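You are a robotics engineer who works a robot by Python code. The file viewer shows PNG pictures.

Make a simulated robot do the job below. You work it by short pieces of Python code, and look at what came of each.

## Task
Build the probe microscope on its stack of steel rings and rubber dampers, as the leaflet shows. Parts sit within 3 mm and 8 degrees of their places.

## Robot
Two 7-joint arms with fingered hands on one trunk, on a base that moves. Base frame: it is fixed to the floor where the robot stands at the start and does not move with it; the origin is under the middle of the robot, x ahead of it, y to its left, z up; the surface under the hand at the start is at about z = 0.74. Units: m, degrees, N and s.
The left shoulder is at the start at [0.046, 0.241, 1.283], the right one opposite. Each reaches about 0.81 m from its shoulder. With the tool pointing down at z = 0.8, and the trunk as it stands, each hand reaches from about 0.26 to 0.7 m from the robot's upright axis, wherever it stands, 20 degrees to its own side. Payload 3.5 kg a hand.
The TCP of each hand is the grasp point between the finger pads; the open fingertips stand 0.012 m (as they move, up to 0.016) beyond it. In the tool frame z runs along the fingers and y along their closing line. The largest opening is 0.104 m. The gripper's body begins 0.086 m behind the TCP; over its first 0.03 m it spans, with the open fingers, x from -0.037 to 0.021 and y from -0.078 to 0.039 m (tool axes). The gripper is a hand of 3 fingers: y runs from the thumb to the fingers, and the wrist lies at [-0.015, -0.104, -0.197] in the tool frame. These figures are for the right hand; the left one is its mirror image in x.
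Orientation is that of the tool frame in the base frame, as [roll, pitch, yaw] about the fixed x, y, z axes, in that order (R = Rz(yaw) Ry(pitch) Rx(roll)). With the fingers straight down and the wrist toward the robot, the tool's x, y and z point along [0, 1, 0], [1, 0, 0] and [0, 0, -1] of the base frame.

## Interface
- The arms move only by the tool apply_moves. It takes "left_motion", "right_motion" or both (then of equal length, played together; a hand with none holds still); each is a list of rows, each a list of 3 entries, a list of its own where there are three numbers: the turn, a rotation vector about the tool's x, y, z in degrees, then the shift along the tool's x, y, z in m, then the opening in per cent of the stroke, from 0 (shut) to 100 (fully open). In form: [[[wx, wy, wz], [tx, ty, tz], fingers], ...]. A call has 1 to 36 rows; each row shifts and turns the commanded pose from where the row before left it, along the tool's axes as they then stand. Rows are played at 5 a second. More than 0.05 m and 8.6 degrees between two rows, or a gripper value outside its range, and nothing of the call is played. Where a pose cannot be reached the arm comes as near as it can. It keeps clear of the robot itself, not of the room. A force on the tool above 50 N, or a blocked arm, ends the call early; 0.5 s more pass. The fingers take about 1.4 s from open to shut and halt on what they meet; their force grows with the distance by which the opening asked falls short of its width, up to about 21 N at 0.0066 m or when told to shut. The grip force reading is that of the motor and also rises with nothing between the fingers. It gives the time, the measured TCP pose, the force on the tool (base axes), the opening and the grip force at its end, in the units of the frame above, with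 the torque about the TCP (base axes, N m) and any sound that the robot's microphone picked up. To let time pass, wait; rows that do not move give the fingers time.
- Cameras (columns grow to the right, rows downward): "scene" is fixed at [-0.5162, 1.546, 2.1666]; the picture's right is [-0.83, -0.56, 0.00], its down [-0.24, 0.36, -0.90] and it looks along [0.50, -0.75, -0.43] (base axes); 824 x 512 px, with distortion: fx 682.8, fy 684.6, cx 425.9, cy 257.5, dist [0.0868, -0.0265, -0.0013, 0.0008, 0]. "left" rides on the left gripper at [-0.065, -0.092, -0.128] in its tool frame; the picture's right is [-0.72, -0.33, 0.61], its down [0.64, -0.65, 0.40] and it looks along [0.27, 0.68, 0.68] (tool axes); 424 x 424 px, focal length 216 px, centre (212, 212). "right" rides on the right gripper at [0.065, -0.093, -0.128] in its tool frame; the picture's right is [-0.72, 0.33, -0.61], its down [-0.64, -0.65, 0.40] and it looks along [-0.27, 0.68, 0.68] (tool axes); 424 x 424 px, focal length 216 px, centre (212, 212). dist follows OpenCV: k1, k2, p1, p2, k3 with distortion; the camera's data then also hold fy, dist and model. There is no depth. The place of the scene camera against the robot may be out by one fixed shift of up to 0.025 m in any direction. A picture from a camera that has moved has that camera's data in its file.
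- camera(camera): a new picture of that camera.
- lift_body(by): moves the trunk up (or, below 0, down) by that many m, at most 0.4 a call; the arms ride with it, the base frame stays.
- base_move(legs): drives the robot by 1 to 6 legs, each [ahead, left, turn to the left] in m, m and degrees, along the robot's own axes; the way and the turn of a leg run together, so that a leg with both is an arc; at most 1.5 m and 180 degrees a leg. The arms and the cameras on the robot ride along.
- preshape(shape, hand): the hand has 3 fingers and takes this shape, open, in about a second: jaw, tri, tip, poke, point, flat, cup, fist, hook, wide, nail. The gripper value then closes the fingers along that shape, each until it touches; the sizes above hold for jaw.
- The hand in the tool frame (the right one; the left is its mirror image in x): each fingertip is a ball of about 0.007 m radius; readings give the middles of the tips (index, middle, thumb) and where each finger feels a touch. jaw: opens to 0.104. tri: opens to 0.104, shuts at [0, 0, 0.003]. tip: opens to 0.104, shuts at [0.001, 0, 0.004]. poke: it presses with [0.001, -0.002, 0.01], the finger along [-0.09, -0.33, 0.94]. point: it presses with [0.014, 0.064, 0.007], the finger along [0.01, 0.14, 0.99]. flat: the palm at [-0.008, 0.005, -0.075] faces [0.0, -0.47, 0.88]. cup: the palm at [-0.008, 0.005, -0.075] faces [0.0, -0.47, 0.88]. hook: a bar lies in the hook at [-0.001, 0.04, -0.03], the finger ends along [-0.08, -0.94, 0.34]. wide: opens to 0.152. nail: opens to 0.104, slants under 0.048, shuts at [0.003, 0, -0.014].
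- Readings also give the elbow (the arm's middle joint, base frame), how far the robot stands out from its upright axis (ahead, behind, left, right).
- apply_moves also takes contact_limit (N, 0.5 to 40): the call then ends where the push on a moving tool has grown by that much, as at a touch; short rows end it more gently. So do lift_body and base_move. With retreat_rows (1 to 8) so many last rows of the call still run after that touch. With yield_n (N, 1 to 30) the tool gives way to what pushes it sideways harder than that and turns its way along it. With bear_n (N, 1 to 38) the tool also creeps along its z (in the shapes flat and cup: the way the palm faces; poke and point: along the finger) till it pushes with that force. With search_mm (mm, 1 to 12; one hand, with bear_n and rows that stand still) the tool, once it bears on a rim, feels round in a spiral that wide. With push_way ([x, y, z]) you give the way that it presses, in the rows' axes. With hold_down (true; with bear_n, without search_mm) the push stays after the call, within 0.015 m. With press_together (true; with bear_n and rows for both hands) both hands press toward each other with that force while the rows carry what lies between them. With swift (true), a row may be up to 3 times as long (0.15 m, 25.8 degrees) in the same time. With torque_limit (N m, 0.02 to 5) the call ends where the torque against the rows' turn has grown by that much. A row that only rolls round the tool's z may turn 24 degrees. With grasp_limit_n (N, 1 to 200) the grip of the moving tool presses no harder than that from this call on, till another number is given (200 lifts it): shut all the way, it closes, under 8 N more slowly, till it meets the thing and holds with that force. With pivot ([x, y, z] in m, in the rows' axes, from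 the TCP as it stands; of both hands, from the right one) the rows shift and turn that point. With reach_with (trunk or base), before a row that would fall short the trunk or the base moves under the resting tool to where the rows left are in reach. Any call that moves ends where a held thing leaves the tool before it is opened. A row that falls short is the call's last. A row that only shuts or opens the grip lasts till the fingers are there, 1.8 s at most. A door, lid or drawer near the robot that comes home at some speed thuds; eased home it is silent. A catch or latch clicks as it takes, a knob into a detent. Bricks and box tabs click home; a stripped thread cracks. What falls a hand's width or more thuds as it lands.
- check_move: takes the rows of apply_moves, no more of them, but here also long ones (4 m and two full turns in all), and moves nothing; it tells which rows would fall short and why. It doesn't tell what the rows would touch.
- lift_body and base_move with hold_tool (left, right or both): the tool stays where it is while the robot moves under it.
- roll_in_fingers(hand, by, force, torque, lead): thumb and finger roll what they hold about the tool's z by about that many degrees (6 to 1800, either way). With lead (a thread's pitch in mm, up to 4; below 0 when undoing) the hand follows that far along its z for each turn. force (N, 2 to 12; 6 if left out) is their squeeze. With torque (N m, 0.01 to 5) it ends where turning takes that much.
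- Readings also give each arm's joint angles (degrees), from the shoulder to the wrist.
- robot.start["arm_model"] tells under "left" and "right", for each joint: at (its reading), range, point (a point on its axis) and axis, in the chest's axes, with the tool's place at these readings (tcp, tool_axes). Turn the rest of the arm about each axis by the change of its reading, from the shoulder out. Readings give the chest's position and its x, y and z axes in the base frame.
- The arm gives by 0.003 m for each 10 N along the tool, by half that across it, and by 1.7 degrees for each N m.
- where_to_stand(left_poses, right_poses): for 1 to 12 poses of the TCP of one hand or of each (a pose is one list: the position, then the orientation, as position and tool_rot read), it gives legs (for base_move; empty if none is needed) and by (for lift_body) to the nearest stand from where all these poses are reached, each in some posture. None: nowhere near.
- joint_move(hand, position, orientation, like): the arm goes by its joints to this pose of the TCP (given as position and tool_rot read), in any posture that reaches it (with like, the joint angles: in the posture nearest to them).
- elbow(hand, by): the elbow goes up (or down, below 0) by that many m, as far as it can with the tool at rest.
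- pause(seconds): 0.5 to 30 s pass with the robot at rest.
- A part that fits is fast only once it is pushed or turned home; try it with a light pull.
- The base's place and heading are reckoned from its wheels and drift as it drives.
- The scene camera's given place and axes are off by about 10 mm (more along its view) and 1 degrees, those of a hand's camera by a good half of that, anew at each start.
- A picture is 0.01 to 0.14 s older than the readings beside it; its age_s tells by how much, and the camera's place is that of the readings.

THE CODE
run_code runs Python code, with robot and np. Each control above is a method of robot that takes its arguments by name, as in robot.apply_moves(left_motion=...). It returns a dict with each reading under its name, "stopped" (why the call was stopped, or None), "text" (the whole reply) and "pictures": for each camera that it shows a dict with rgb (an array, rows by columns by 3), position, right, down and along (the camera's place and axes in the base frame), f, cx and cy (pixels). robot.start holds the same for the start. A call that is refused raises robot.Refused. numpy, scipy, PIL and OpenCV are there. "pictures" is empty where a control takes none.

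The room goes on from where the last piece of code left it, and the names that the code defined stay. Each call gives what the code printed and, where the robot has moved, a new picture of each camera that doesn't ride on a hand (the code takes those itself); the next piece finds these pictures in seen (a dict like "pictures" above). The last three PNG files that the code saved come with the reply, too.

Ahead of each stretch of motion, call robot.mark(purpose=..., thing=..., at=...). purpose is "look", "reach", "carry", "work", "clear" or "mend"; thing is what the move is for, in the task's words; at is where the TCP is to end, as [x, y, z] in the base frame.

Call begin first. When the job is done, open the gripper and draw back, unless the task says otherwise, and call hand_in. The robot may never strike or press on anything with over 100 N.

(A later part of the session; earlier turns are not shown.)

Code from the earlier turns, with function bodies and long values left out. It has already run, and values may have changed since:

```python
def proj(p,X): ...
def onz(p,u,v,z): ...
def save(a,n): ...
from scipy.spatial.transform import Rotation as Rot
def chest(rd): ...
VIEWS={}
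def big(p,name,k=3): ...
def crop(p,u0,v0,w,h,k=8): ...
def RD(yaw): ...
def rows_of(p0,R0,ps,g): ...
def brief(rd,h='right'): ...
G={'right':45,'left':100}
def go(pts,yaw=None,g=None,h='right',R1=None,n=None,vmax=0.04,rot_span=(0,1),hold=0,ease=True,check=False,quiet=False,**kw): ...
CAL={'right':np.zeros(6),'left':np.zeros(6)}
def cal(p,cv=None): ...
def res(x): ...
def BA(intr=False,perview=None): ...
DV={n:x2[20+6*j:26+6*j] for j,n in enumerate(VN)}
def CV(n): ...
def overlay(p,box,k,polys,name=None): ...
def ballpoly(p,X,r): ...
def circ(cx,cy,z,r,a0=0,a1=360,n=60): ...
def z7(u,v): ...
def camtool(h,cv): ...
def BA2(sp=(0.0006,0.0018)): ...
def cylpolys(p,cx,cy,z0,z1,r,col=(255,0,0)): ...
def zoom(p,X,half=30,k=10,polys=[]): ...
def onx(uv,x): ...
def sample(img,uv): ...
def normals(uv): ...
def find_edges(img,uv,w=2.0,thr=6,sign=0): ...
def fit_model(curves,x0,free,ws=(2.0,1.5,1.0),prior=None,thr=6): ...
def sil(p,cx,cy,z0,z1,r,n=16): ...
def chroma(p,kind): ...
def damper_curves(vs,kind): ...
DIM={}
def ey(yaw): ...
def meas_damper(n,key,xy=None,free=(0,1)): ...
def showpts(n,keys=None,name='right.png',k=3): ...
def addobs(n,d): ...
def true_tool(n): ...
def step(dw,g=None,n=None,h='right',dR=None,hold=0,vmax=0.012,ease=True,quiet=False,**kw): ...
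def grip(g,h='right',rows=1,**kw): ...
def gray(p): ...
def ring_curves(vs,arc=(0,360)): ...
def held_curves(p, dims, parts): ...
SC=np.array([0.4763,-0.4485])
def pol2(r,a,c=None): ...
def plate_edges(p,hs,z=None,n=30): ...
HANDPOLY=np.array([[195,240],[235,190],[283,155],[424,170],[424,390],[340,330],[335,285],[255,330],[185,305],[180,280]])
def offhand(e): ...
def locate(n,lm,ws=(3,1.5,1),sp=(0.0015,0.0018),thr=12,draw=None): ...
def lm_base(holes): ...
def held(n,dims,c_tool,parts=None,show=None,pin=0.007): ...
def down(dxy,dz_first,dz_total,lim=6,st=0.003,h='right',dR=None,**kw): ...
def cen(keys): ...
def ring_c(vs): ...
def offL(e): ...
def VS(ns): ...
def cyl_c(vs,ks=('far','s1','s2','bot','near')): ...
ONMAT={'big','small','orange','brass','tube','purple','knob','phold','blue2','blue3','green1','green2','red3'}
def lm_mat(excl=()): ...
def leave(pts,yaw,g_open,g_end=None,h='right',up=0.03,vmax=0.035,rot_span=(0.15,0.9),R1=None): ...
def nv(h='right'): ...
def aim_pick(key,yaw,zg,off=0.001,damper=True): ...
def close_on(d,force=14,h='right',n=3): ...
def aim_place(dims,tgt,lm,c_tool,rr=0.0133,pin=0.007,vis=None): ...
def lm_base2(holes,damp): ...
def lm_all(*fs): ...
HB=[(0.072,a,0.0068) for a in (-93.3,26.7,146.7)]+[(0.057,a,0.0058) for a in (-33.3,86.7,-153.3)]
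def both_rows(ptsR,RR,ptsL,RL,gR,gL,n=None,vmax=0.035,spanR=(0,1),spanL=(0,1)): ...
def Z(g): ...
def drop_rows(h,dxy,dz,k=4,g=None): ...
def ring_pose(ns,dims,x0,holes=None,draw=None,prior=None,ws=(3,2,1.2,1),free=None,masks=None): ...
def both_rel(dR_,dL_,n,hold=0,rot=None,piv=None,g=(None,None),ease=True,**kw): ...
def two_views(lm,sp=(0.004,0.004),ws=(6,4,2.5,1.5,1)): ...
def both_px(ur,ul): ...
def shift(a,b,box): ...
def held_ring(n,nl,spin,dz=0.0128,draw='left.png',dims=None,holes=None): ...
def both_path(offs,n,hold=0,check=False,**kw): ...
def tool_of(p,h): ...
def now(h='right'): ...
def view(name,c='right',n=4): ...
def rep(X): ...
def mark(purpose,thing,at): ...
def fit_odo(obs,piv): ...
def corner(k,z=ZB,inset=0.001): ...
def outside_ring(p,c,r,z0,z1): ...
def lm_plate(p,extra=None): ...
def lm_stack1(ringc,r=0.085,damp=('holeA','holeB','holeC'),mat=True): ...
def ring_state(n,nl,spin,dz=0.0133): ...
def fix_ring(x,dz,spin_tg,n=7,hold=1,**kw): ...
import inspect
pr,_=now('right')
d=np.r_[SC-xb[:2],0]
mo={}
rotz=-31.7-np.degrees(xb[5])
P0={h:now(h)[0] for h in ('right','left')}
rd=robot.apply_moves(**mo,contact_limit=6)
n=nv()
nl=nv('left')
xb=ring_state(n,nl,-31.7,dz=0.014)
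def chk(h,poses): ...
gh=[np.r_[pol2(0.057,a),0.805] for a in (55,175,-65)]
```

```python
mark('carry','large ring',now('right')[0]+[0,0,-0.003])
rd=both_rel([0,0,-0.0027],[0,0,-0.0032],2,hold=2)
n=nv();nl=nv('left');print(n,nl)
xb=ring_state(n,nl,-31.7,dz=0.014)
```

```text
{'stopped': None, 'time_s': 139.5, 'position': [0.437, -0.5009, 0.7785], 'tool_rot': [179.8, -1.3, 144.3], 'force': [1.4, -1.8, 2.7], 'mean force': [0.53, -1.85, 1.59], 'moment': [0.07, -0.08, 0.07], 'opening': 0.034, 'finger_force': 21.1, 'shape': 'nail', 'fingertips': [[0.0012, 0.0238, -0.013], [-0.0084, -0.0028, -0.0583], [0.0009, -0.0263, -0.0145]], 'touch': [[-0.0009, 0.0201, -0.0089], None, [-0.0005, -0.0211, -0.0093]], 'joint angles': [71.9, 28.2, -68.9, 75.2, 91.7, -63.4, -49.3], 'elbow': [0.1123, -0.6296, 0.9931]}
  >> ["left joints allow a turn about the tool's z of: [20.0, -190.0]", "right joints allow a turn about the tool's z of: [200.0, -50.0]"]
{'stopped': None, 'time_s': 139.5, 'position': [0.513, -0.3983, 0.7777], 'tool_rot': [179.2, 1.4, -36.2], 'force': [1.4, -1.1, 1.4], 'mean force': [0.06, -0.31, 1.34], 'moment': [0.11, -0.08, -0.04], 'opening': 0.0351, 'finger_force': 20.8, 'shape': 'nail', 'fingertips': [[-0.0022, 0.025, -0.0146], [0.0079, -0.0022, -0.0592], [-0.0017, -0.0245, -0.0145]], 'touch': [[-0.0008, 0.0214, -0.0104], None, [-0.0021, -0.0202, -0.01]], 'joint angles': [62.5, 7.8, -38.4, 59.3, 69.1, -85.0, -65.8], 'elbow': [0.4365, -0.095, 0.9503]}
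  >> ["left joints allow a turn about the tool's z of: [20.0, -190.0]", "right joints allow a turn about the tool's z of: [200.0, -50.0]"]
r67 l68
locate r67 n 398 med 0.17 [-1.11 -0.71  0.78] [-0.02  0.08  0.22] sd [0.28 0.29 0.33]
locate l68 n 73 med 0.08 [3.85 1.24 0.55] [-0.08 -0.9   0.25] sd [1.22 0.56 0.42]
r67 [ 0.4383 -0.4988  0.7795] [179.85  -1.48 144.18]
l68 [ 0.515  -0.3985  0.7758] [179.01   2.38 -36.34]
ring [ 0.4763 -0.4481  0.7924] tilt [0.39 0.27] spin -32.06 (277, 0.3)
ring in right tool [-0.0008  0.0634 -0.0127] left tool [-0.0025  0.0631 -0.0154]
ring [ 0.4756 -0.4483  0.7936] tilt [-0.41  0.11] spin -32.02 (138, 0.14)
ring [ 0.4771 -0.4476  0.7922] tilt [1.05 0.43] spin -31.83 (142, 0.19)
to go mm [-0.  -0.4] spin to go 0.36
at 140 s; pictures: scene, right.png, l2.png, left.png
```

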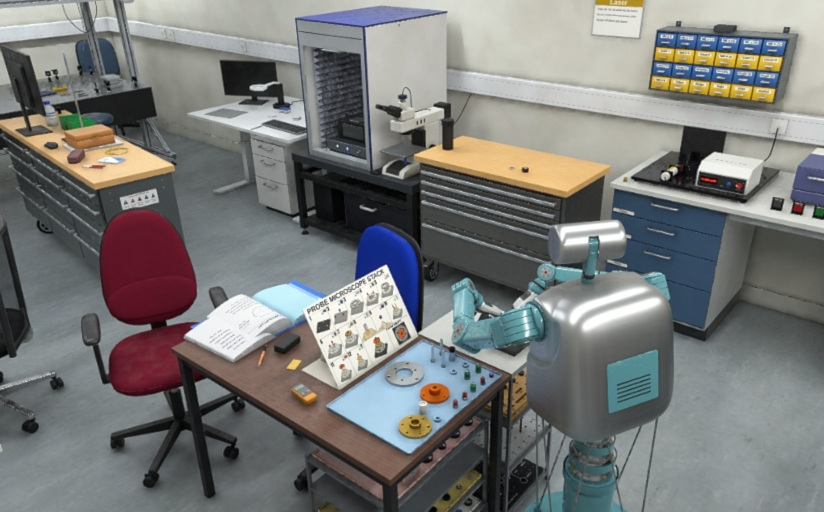

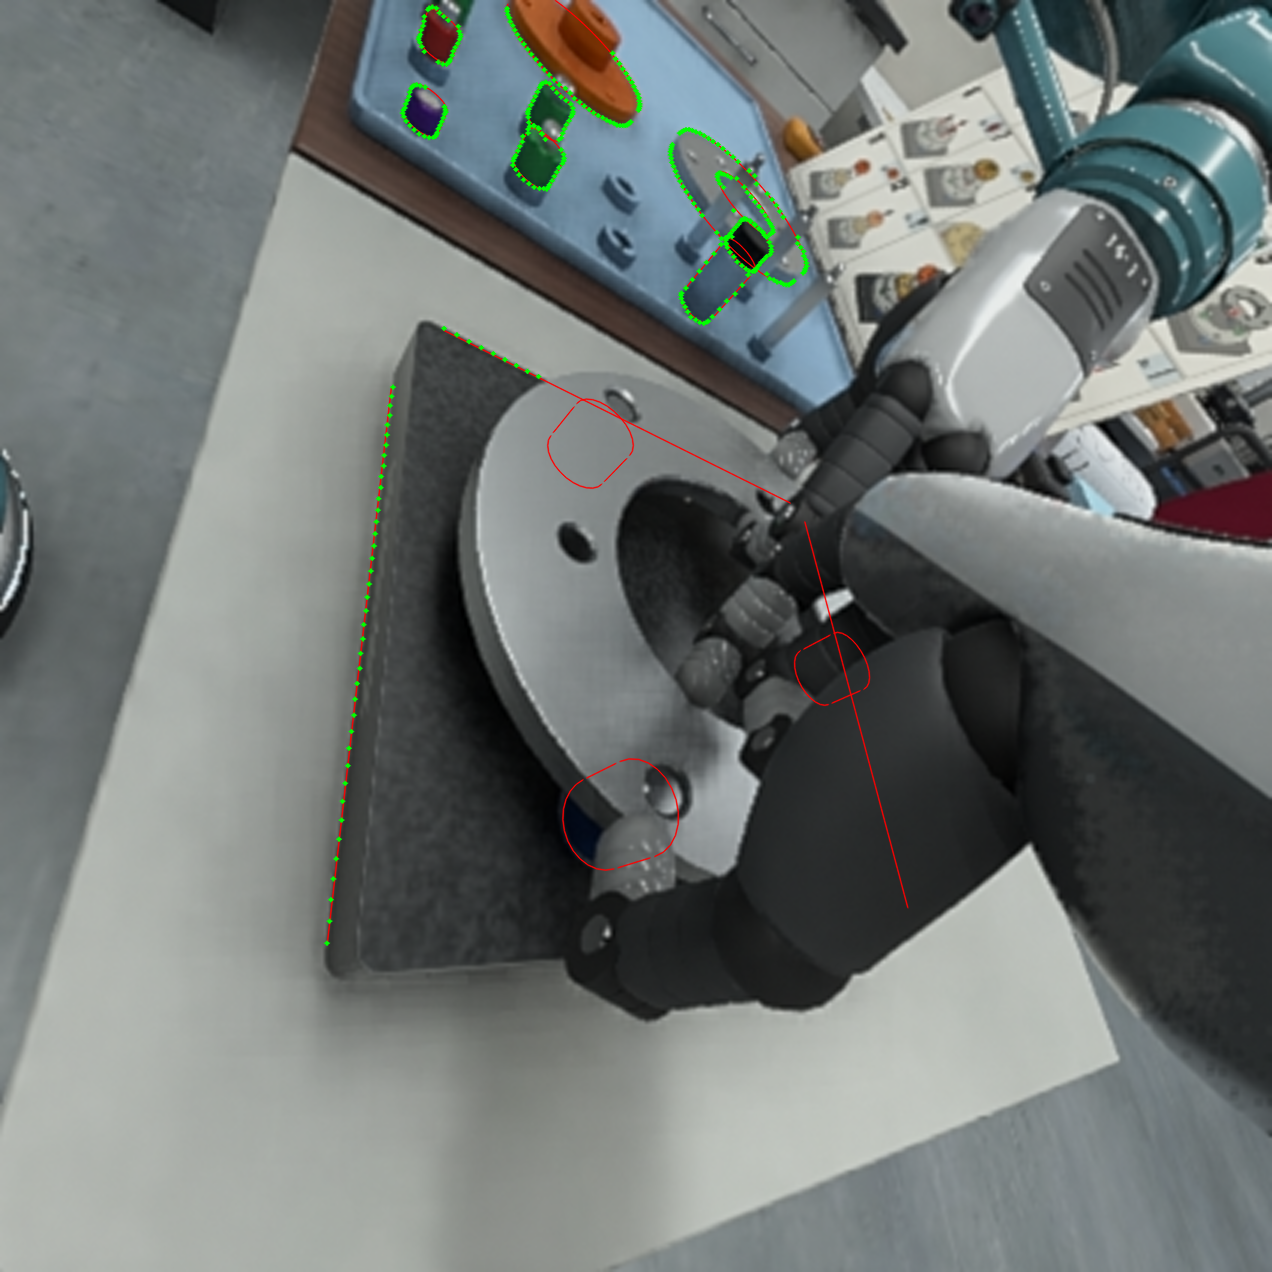

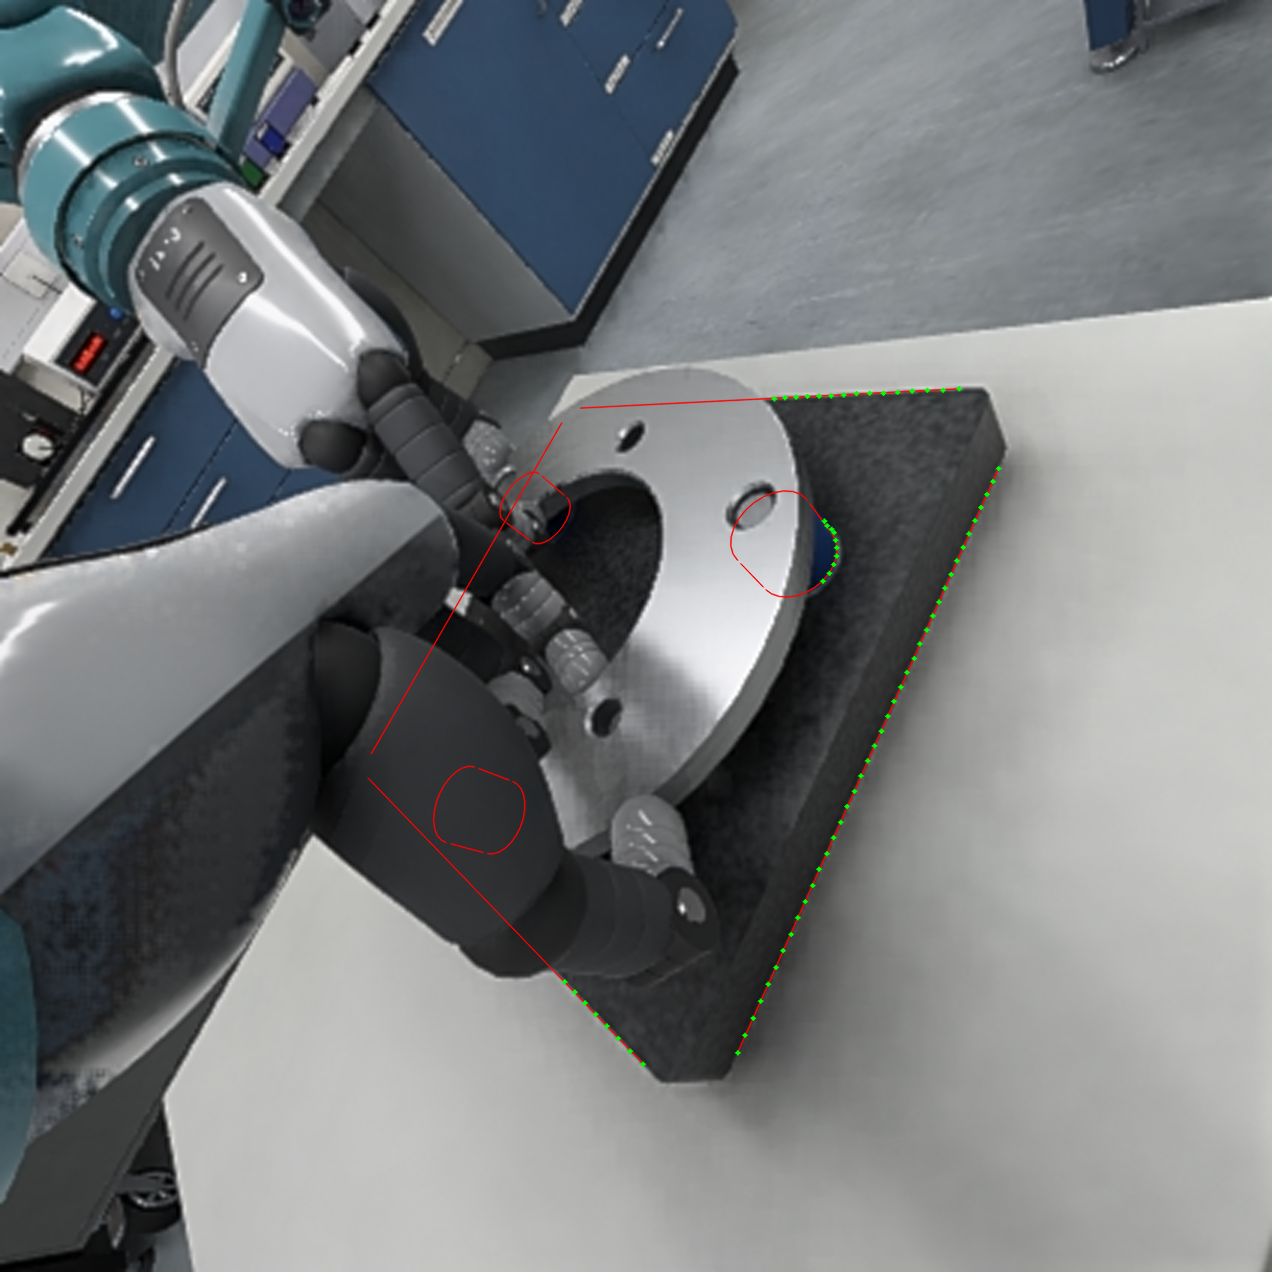

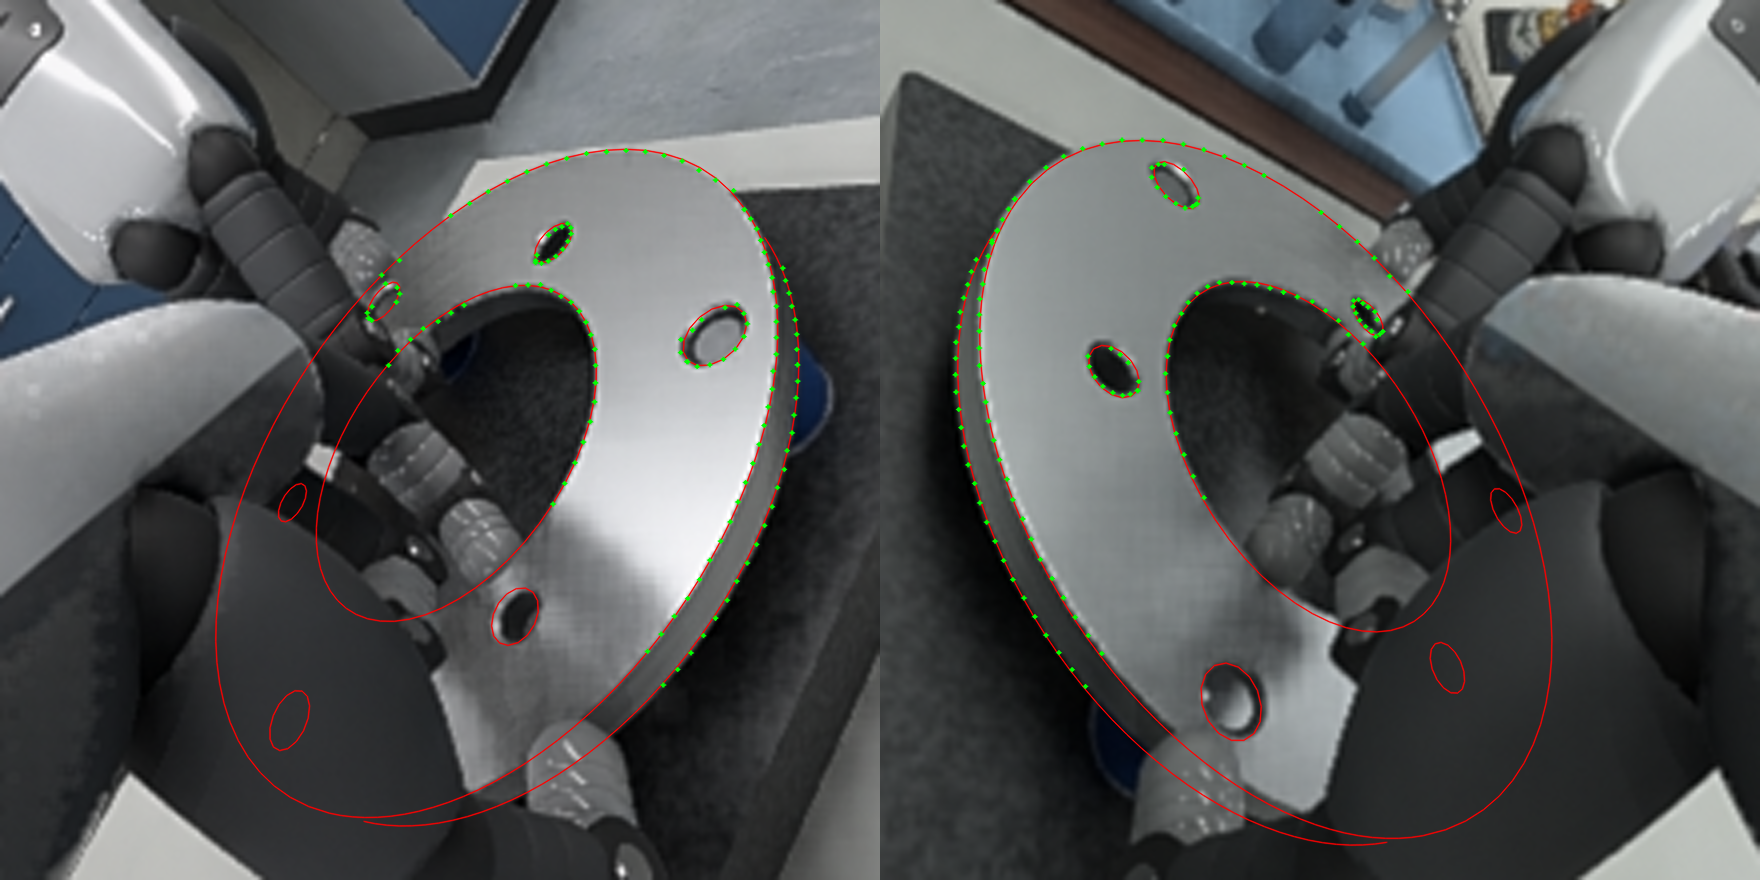

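```python
mark('clear','large ring',now('right')[0]+[0,0,0.12])
mo={}
for h in ('right','left'):
    p0,R0=now(h)
    mo[h+'_motion']=[Z(45)]*3+rows_of(p0,R0,[(p0+[0,0,z],R0) for z in (0.003,0.009,0.018)],45);G[h]=45
rd=robot.apply_moves(**mo);brief(rd);brief(rd,'left')
n45=nv();nl45=nv('left');print(n45,nl45)
if rd['stopped'] is None and max(np.linalg.norm(rd[h+'_force']) for h in('right','left'))<4:
    rd=robot.lift_body(by=0.10);brief(rd);brief(rd,'left');print(rd['chest position'])
    n=nv();nl=nv('left');print(n,nl)
    big(CV(n),'right.png');big(CV(nl),'left.png')
save(np.hstack([crop(CV(nl45),80,100,180,180,5),crop(CV(n45),164,100,180,180,5)]),'l2.png')
```

```text
{'stopped': None, 'time_s': 143.3, 'position': [0.4356, -0.5006, 0.7947], 'tool_rot': [180.0, -1.6, 143.9], 'force': [0.3, -0.3, 0.8], 'moment': [-0.03, 0.03, 0.02], 'opening': 0.0466, 'finger_force': 0.0, 'shape': 'nail', 'fingertips': [[0.0012, 0.0304, -0.014], [-0.0094, -0.0046, -0.0472], [0.001, -0.0314, -0.0146]], 'joint angles': [73.1, 28.7, -68.4, 76.8, 91.7, -65.0, -47.0], 'elbow': [0.116, -0.6308, 0.9988]}
  >> ["left joints allow a turn about the tool's z of: [30.0, -170.0]", "right joints allow a turn about the tool's z of: [200.0, -60.0]"]
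{'stopped': None, 'time_s': 143.3, 'position': [0.5132, -0.3969, 0.793], 'tool_rot': [178.8, 1.3, -35.9], 'force': [-0.4, 0.5, 0.3], 'moment': [0.05, 0.01, 0.03], 'opening': 0.0475, 'finger_force': 0.1, 'shape': 'nail', 'fingertips': [[-0.0008, 0.031, -0.0139], [0.009, -0.0033, -0.0475], [-0.0007, -0.0316, -0.0144]], 'joint angles': [62.8, 8.5, -37.8, 62.2, 69.4, -86.4, -63.4], 'elbow': [0.4362, -0.0906, 0.9522]}
  >> ["left joints allow a turn about the tool's z of: [30.0, -170.0]", "right joints allow a turn about the tool's z of: [200.0, -60.0]"]
r69 l70
{'stopped': None, 'time_s': 145.1, 'position': [0.4371, -0.501, 0.8938], 'tool_rot': [-180.0, -1.8, 144.0], 'force': [-0.5, 0.2, 0.2], 'moment': [-0.03, 0.0, 0.02], 'opening': 0.0466, 'finger_force': 0.2, 'shape': 'nail', 'fingertips': [[0.0012, 0.0304, -0.014], [-0.0094, -0.0046, -0.0472], [0.001, -0.0314, -0.0146]], 'joint angles': [60.3, 17.1, -45.3, 64.4, 76.1, -78.9, -55.3], 'elbow': [0.115, -0.5711, 1.0679]}
{'stopped': None, 'time_s': 145.1, 'position': [0.5126, -0.3965, 0.8907], 'tool_rot': [178.8, 1.4, -35.9], 'force': [0.0, 0.3, -0.4], 'moment': [0.01, -0.02, -0.01], 'opening': 0.0475, 'finger_force': 0.1, 'shape': 'nail', 'fingertips': [[-0.0008, 0.031, -0.0139], [0.009, -0.0033, -0.0475], [-0.0007, -0.0316, -0.0144]], 'joint angles': [62.7, 1.3, -29.4, 45.4, 62.2, -87.7, -73.3], 'elbow': [0.4043, -0.1116, 1.073]}
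[0.0419, -0.167, 1.2249]
r71 l72
at 145 s; pictures: scene, right.png, left.png, l2.png
```

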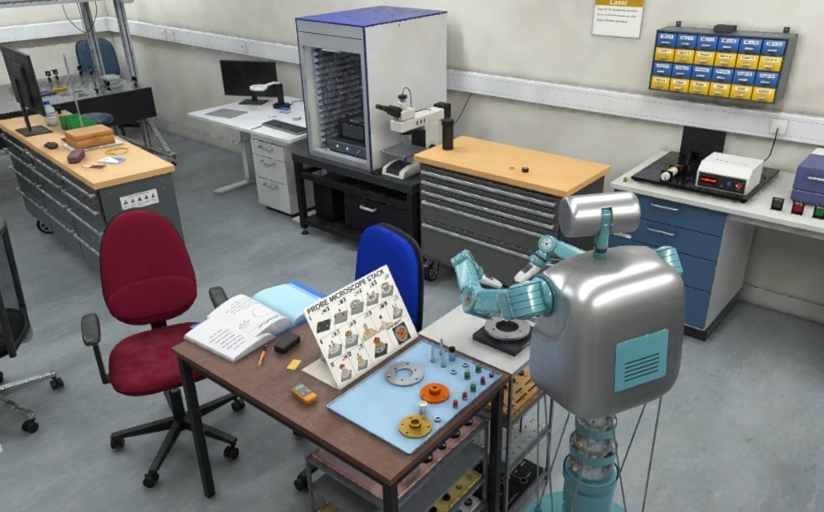

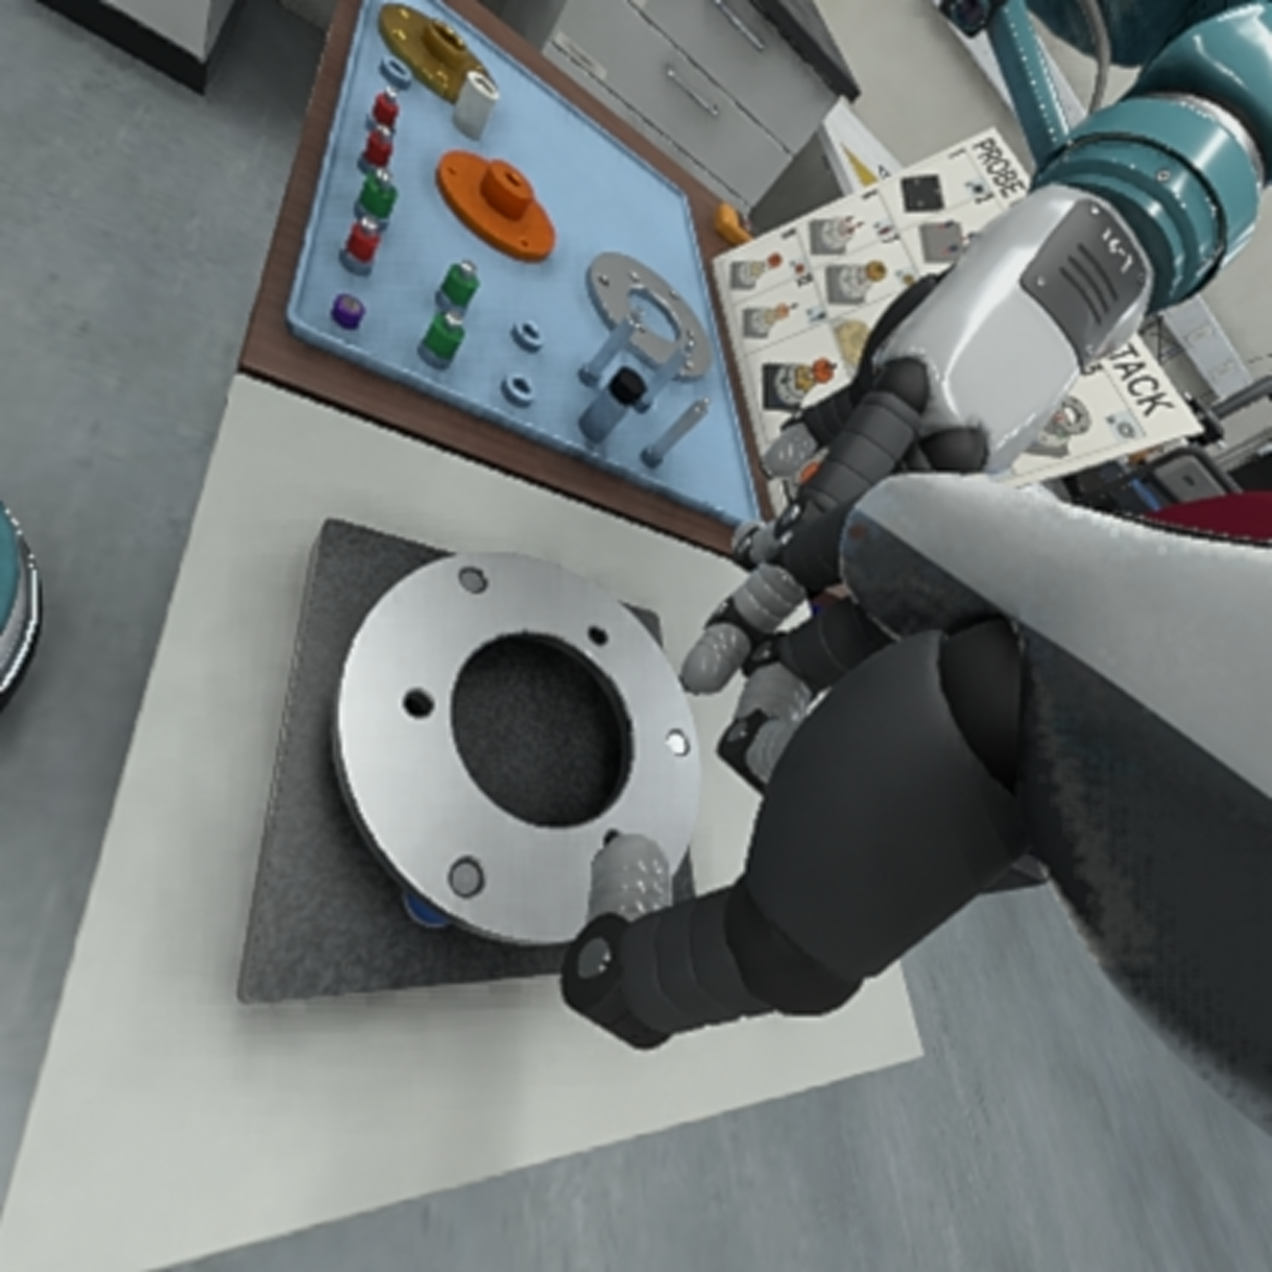

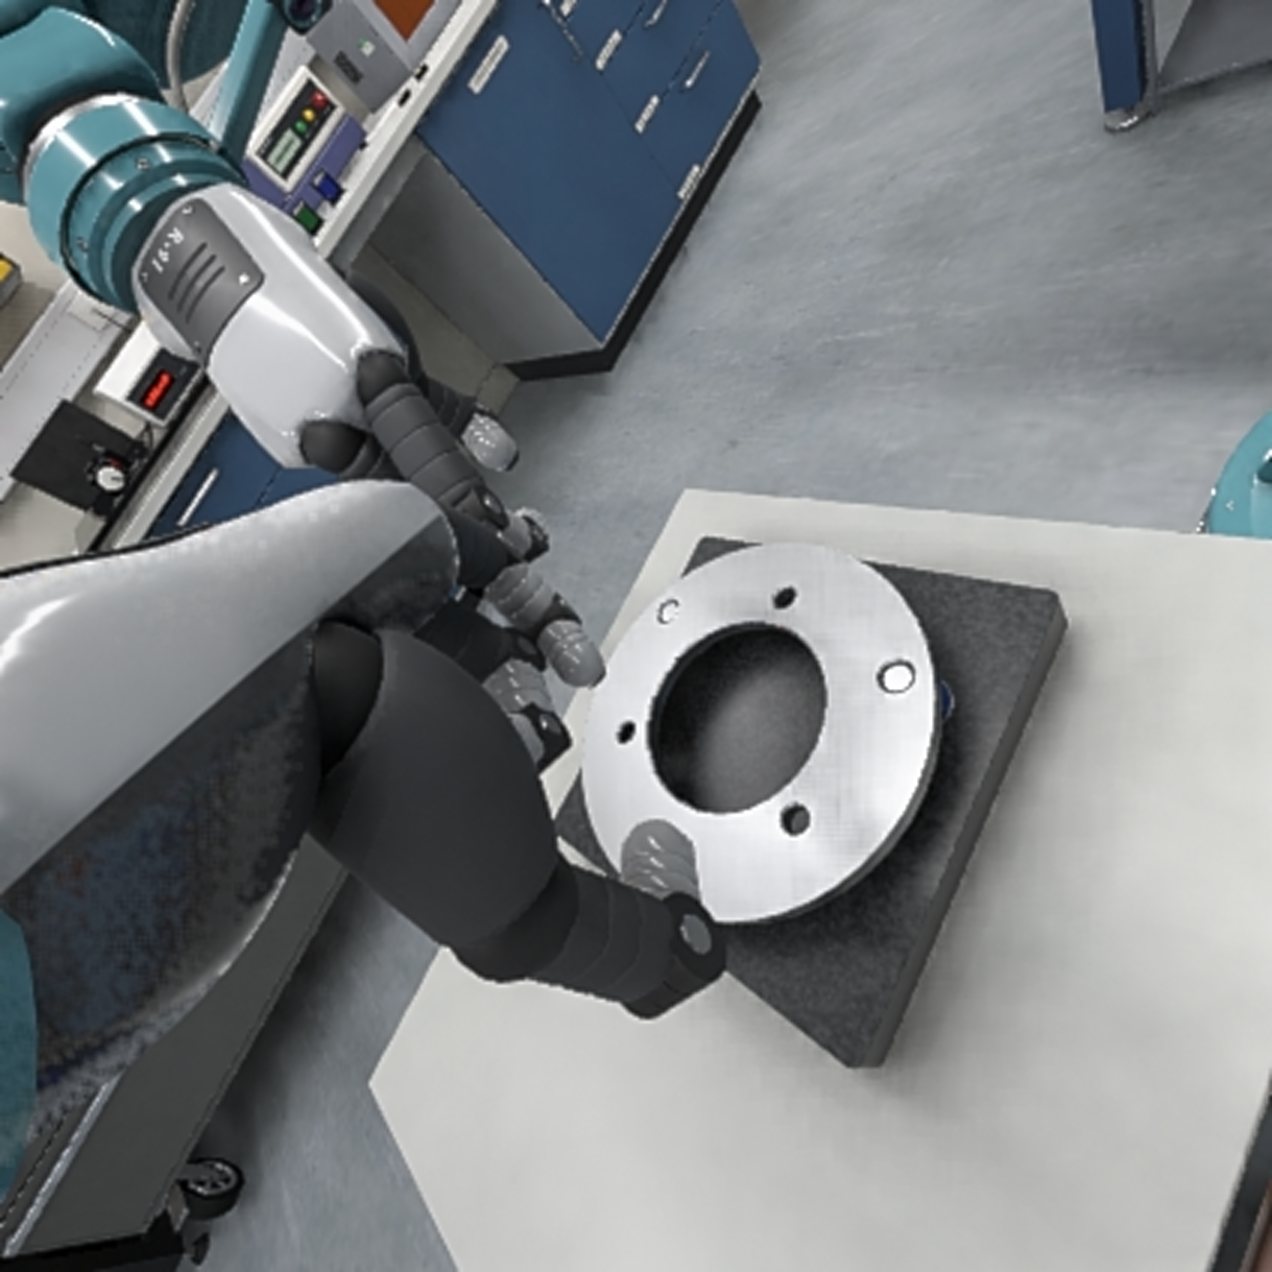

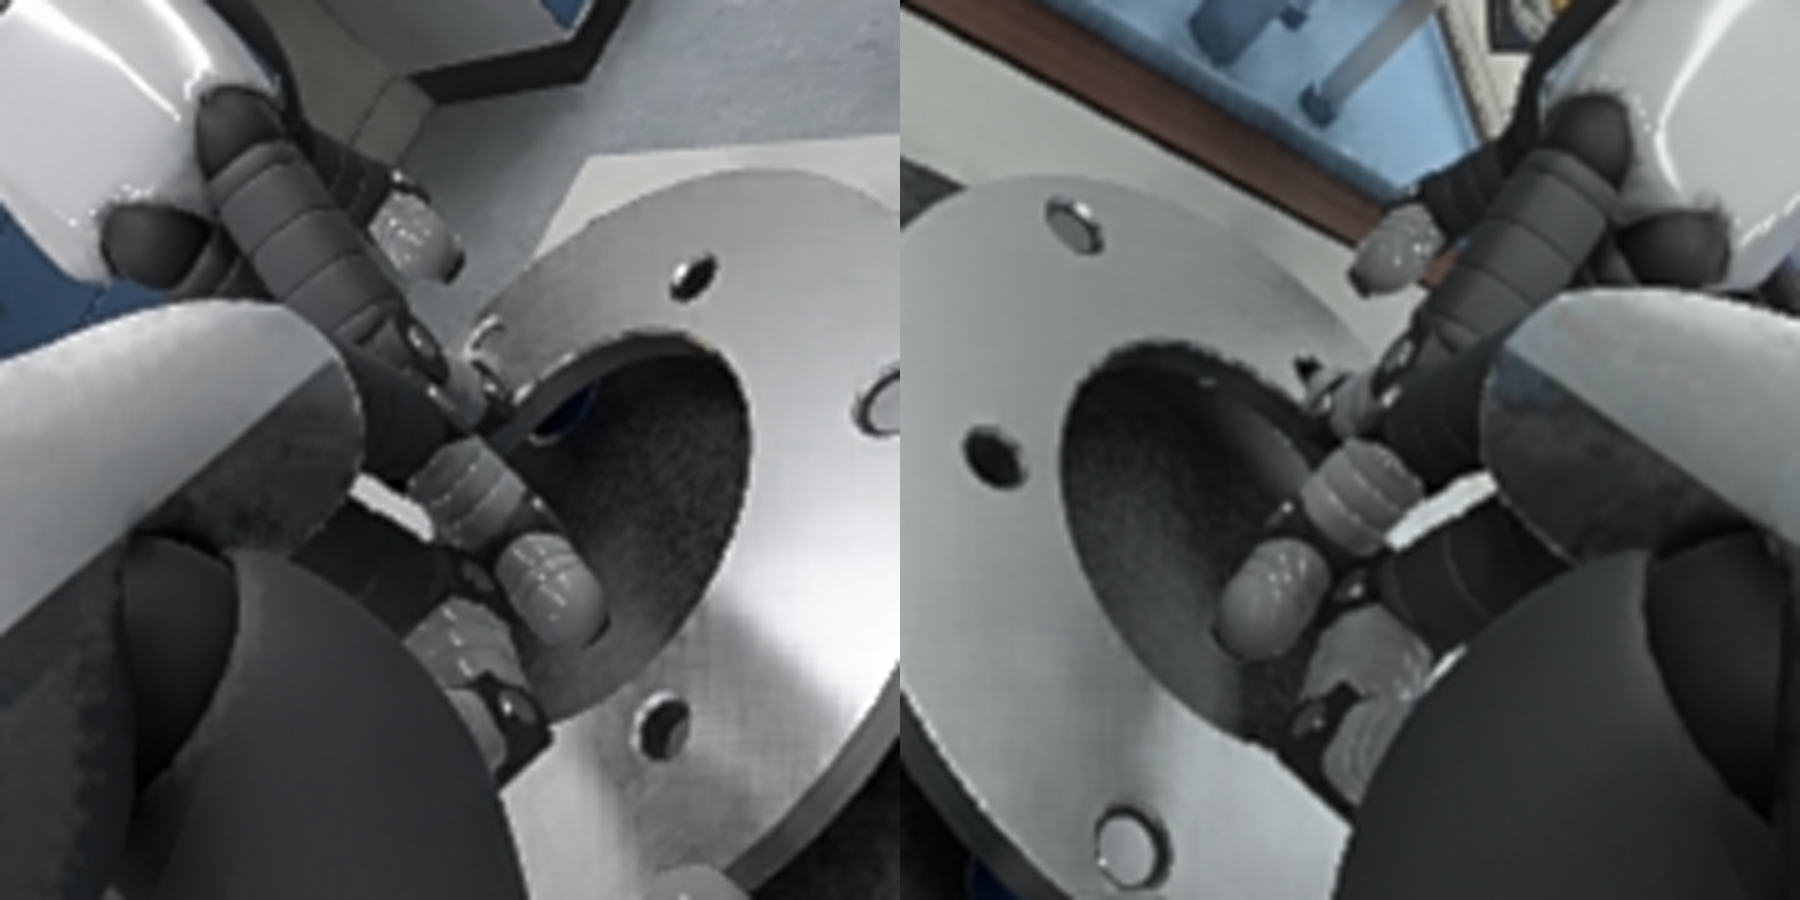

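```python
c0=np.r_[SC,0.7923]
for k in (n,nl): locate(k,lm_stack1(c0,damp=()),ws=(5,3,2,1.2,1),sp=(0.003,0.004))
xb=ring_pose([nl,n],DIM['big'],np.r_[c0,0,0,np.radians(-31.7)],HB,'left.png',ws=(4,3,2,1.2,1))
for k in (n,nl): ring_pose([k],DIM['big'],xb,HB,None,free=[0,1,2,5],prior=[.003,.003,.003,.01,.01,.05])
for k in (n,nl):
    t,R=true_tool(k);print(k,np.round(t,4),np.round(Rot.from_matrix(R).as_euler('xyz',degrees=True),2))
print(CAL)
print(HANDPOLY)
```

```text
locate r71 n 553 med 0.17 [-1.62 -0.14  1.85] [-0.03  0.21  0.19] sd [0.27 0.27 0.47]
locate l72 n 82 med 0.11 [-0.29  1.5   2.39] [-0.09 -0.03  0.01] sd [1.11 0.69 0.43]
ring [ 0.4765 -0.4477  0.7939] tilt [-0.06 -0.51] spin -31.58 (417, 0.2)
ring [ 0.4769 -0.4474  0.7927] tilt [-0.06 -0.51] spin -31.73 (212, 0.2)
ring [ 0.4759 -0.4484  0.7921] tilt [-0.06 -0.51] spin -31.17 (215, 0.17)
r71 [ 0.4383 -0.4982  0.8934] [179.88  -2.01 143.97]
l72 [ 0.514  -0.397   0.8892] [178.58   1.51 -35.68]
{'right': array([ 0.00221995,  0.00264122,  0.00313978, -0.00147897, -0.00176439,
       -0.00467033]), 'left': array([-0.00298493, -0.00272079, -0.00388097,  0.00823156,  0.01030661,
        0.00650559])}
[[195 240]
 [235 190]
 [283 155]
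 [424 170]
 [424 390]
 [340 330]
 [335 285]
 [255 330]
 [185 305]
 [180 280]]
at 145 s; pictures: left.png
```

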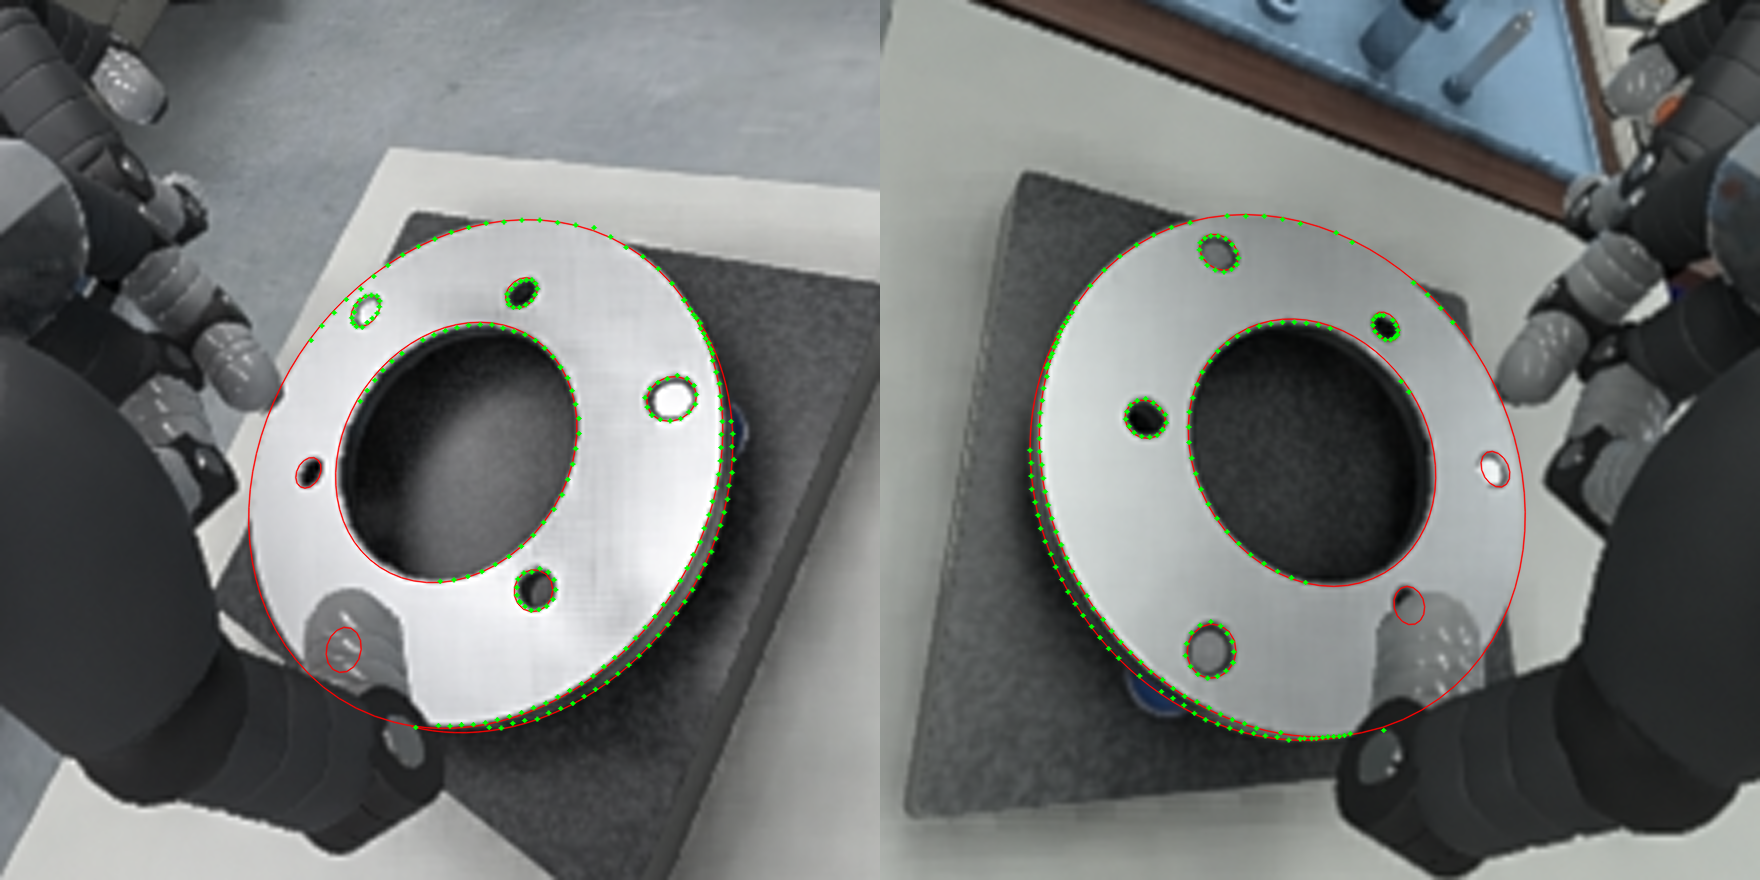

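```python
R1c=np.array([0.4764,-0.4481,0.7923]);R1s=-31.6
GH={a:np.r_[pol2(0.057,ha+R1s,R1c[:2]),R1c[2]] for a,ha in ((-65,-33.3),(55,86.7),(175,-153.3))};print(GH)
p=CV('r71')
init={}
for k,(u,v),z in (('green3',(378,197),0.762),('red2',(378,148),0.761),('red1',(386,108),0.761)):
    init[k]=onz(p,(u+.5)/3-.5,(v+.5)/3-.5,z);print(k,init[k])
ims=[]
for k in init:
    d=DIM['green1' if k[0]=='g' else 'red3'].copy();d[:2]=init[k][:2]
    vs=[]
    for nn in VIEWS:
        if VIEWS[nn]['cam']=='scene': continue
        q=CV(nn);X=np.r_[d[:2],0.76]
        dep=(X-q['position'])@q['along']
        if dep<0.05: continue
        uv=proj(q,X)
        if (uv>15).all() and (uv<409).all() and (offhand if q['cam']=='right' else offL)(uv[None])[0] and (nn in DV): vs.append((round(dep,3),nn))
    vs.sort();print(k,vs)
    use=[nn for _,nn in vs[:5]]+['r71']
    x,st_,E=fit_model(damper_curves([CV(nn) for nn in use],None),d,[0,1],ws=(4,2.5,1.5,1))
    DIM[k]=x;print(k,np.round(x,4),st_)
    ims.append(np.hstack([zoom(CV(nn),np.r_[x[:2],x[3]],20,7,cylpolys(CV(nn),*x[:5],(255,255,0))) for nn in (use*2)[:6]]))
save(np.vstack(ims),'right.png')
```

```text
{-65: array([ 0.50057937, -0.49971742,  0.7923    ]), 55: array([ 0.50901231, -0.40135134,  0.7923    ]), 175: array([ 0.41960832, -0.44323124,  0.7923    ])}
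green3 [ 0.41642172 -0.09064848  0.762     ]
red2 [ 0.41696341 -0.03570072  0.761     ]
red1 [0.42269558 0.01828884 0.761     ]
green3 [(np.float64(0.138), 'r4'), (np.float64(0.325), 'l56'), (np.float64(0.328), 'l58'), (np.float64(0.332), 'l35'), (np.float64(0.337), 'l54'), (np.float64(0.342), 'l32'), (np.float64(0.363), 'r61'), (np.float64(0.369), 'l28'), (np.float64(0.383), 'l43'), (np.float64(0.383), 'l47'), (np.float64(0.383), 'l49'), (np.float64(0.384), 'l53'), (np.float64(0.388), 'l60'), (np.float64(0.411), 'r71')]
green3 [ 0.4169 -0.0872  0.7536  0.7681  0.0099  0.7756  0.0048] (493, 0.23)
red2 [(np.float64(0.286), 'l56'), (np.float64(0.29), 'l58'), (np.float64(0.292), 'l39'), (np.float64(0.292), 'l41'), (np.float64(0.294), 'l35'), (np.float64(0.298), 'l54'), (np.float64(0.305), 'l32'), (np.float64(0.331), 'l28'), (np.float64(0.344), 'l43'), (np.float64(0.344), 'l47'), (np.float64(0.344), 'l49'), (np.float64(0.345), 'l53'), (np.float64(0.349), 'l60'), (np.float64(0.434), 'r71')]
red2 [ 0.418  -0.0343  0.7542  0.7661  0.0079  0.7749  0.0032] (483, 0.33)
red1 [(np.float64(0.157), 'r12'), (np.float64(0.197), 'l1'), (np.float64(0.249), 'l56'), (np.float64(0.252), 'l33'), (np.float64(0.253), 'l37'), (np.float64(0.253), 'l58'), (np.float64(0.256), 'l39'), (np.float64(0.256), 'l41'), (np.float64(0.259), 'l35'), (np.float64(0.26), 'l54'), (np.float64(0.269), 'l32'), (np.float64(0.295), 'l28'), (np.float64(0.307), 'l43'), (np.float64(0.307), 'l47'), (np.float64(0.307), 'l49'), (np.float64(0.308), 'l53'), (np.float64(0.312), 'l60'), (np.float64(0.33), 'l0'), (np.float64(0.459), 'r71')]
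red1 [0.4228 0.0168 0.7542 0.7661 0.0079 0.7749 0.0032] (468, 0.25)
at 145 s; pictures: right.png
```

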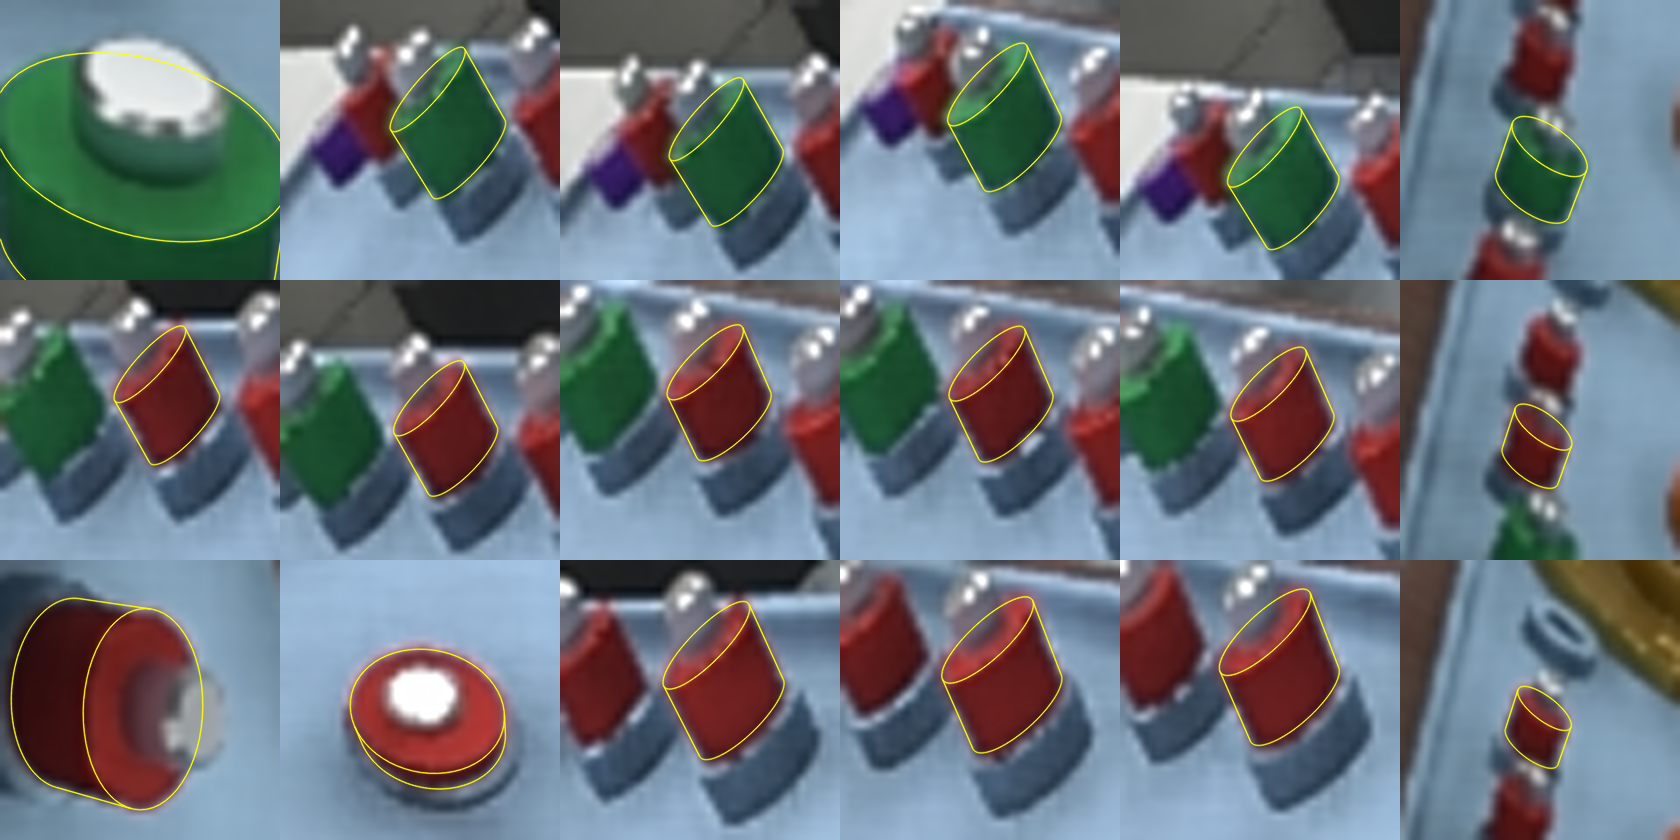

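```python
ONMAT|={'green3','red2','red1'}
YL=-55
g1=DIM['green1'][:2]
parkR=np.array([0.408,-0.628,0.84])
chk('left',[((*g1,0.845),YL),((*g1,0.767),YL),((*g1,0.84),YL),(GH[-65]+[0,0,.04],YL),(GH[-65]+[0,0,.014],YL),((0.468,-0.137,0.84),YL),((0.468,-0.137,0.767),YL),((0.468,-0.137,0.84),YL),((0.417,-0.087,0.84),YL),((0.417,-0.087,0.767),YL),((0.417,-0.087,0.84),YL)])
rr,rl=both_rows([parkR],RD(54),[(0.50,-0.30,0.875),(*g1,0.84)],RD(YL),45,45,spanL=(0.08,0.95))
t_=robot.check_move(right_motion=rr,left_motion=rl)['text'];print(len(rr),t_)
```

```text
left every row is in reach
left fingertips at the last pose, as now bent (base frame): [[0.434, -0.113, 0.855], [0.422, -0.079, 0.889], [0.398, -0.062, 0.855]]
17 every row is in reach
left fingertips at the last pose, as now bent (base frame): [[0.471, -0.218, 0.855], [0.46, -0.184, 0.889], [0.436, -0.167, 0.855]]
right fingertips at the last pose, as now bent (base frame): [[0.423, -0.608, 0.853], [0.412, -0.641, 0.887], [0.388, -0.657, 0.855]]
at 145 s; pictures: scene
```

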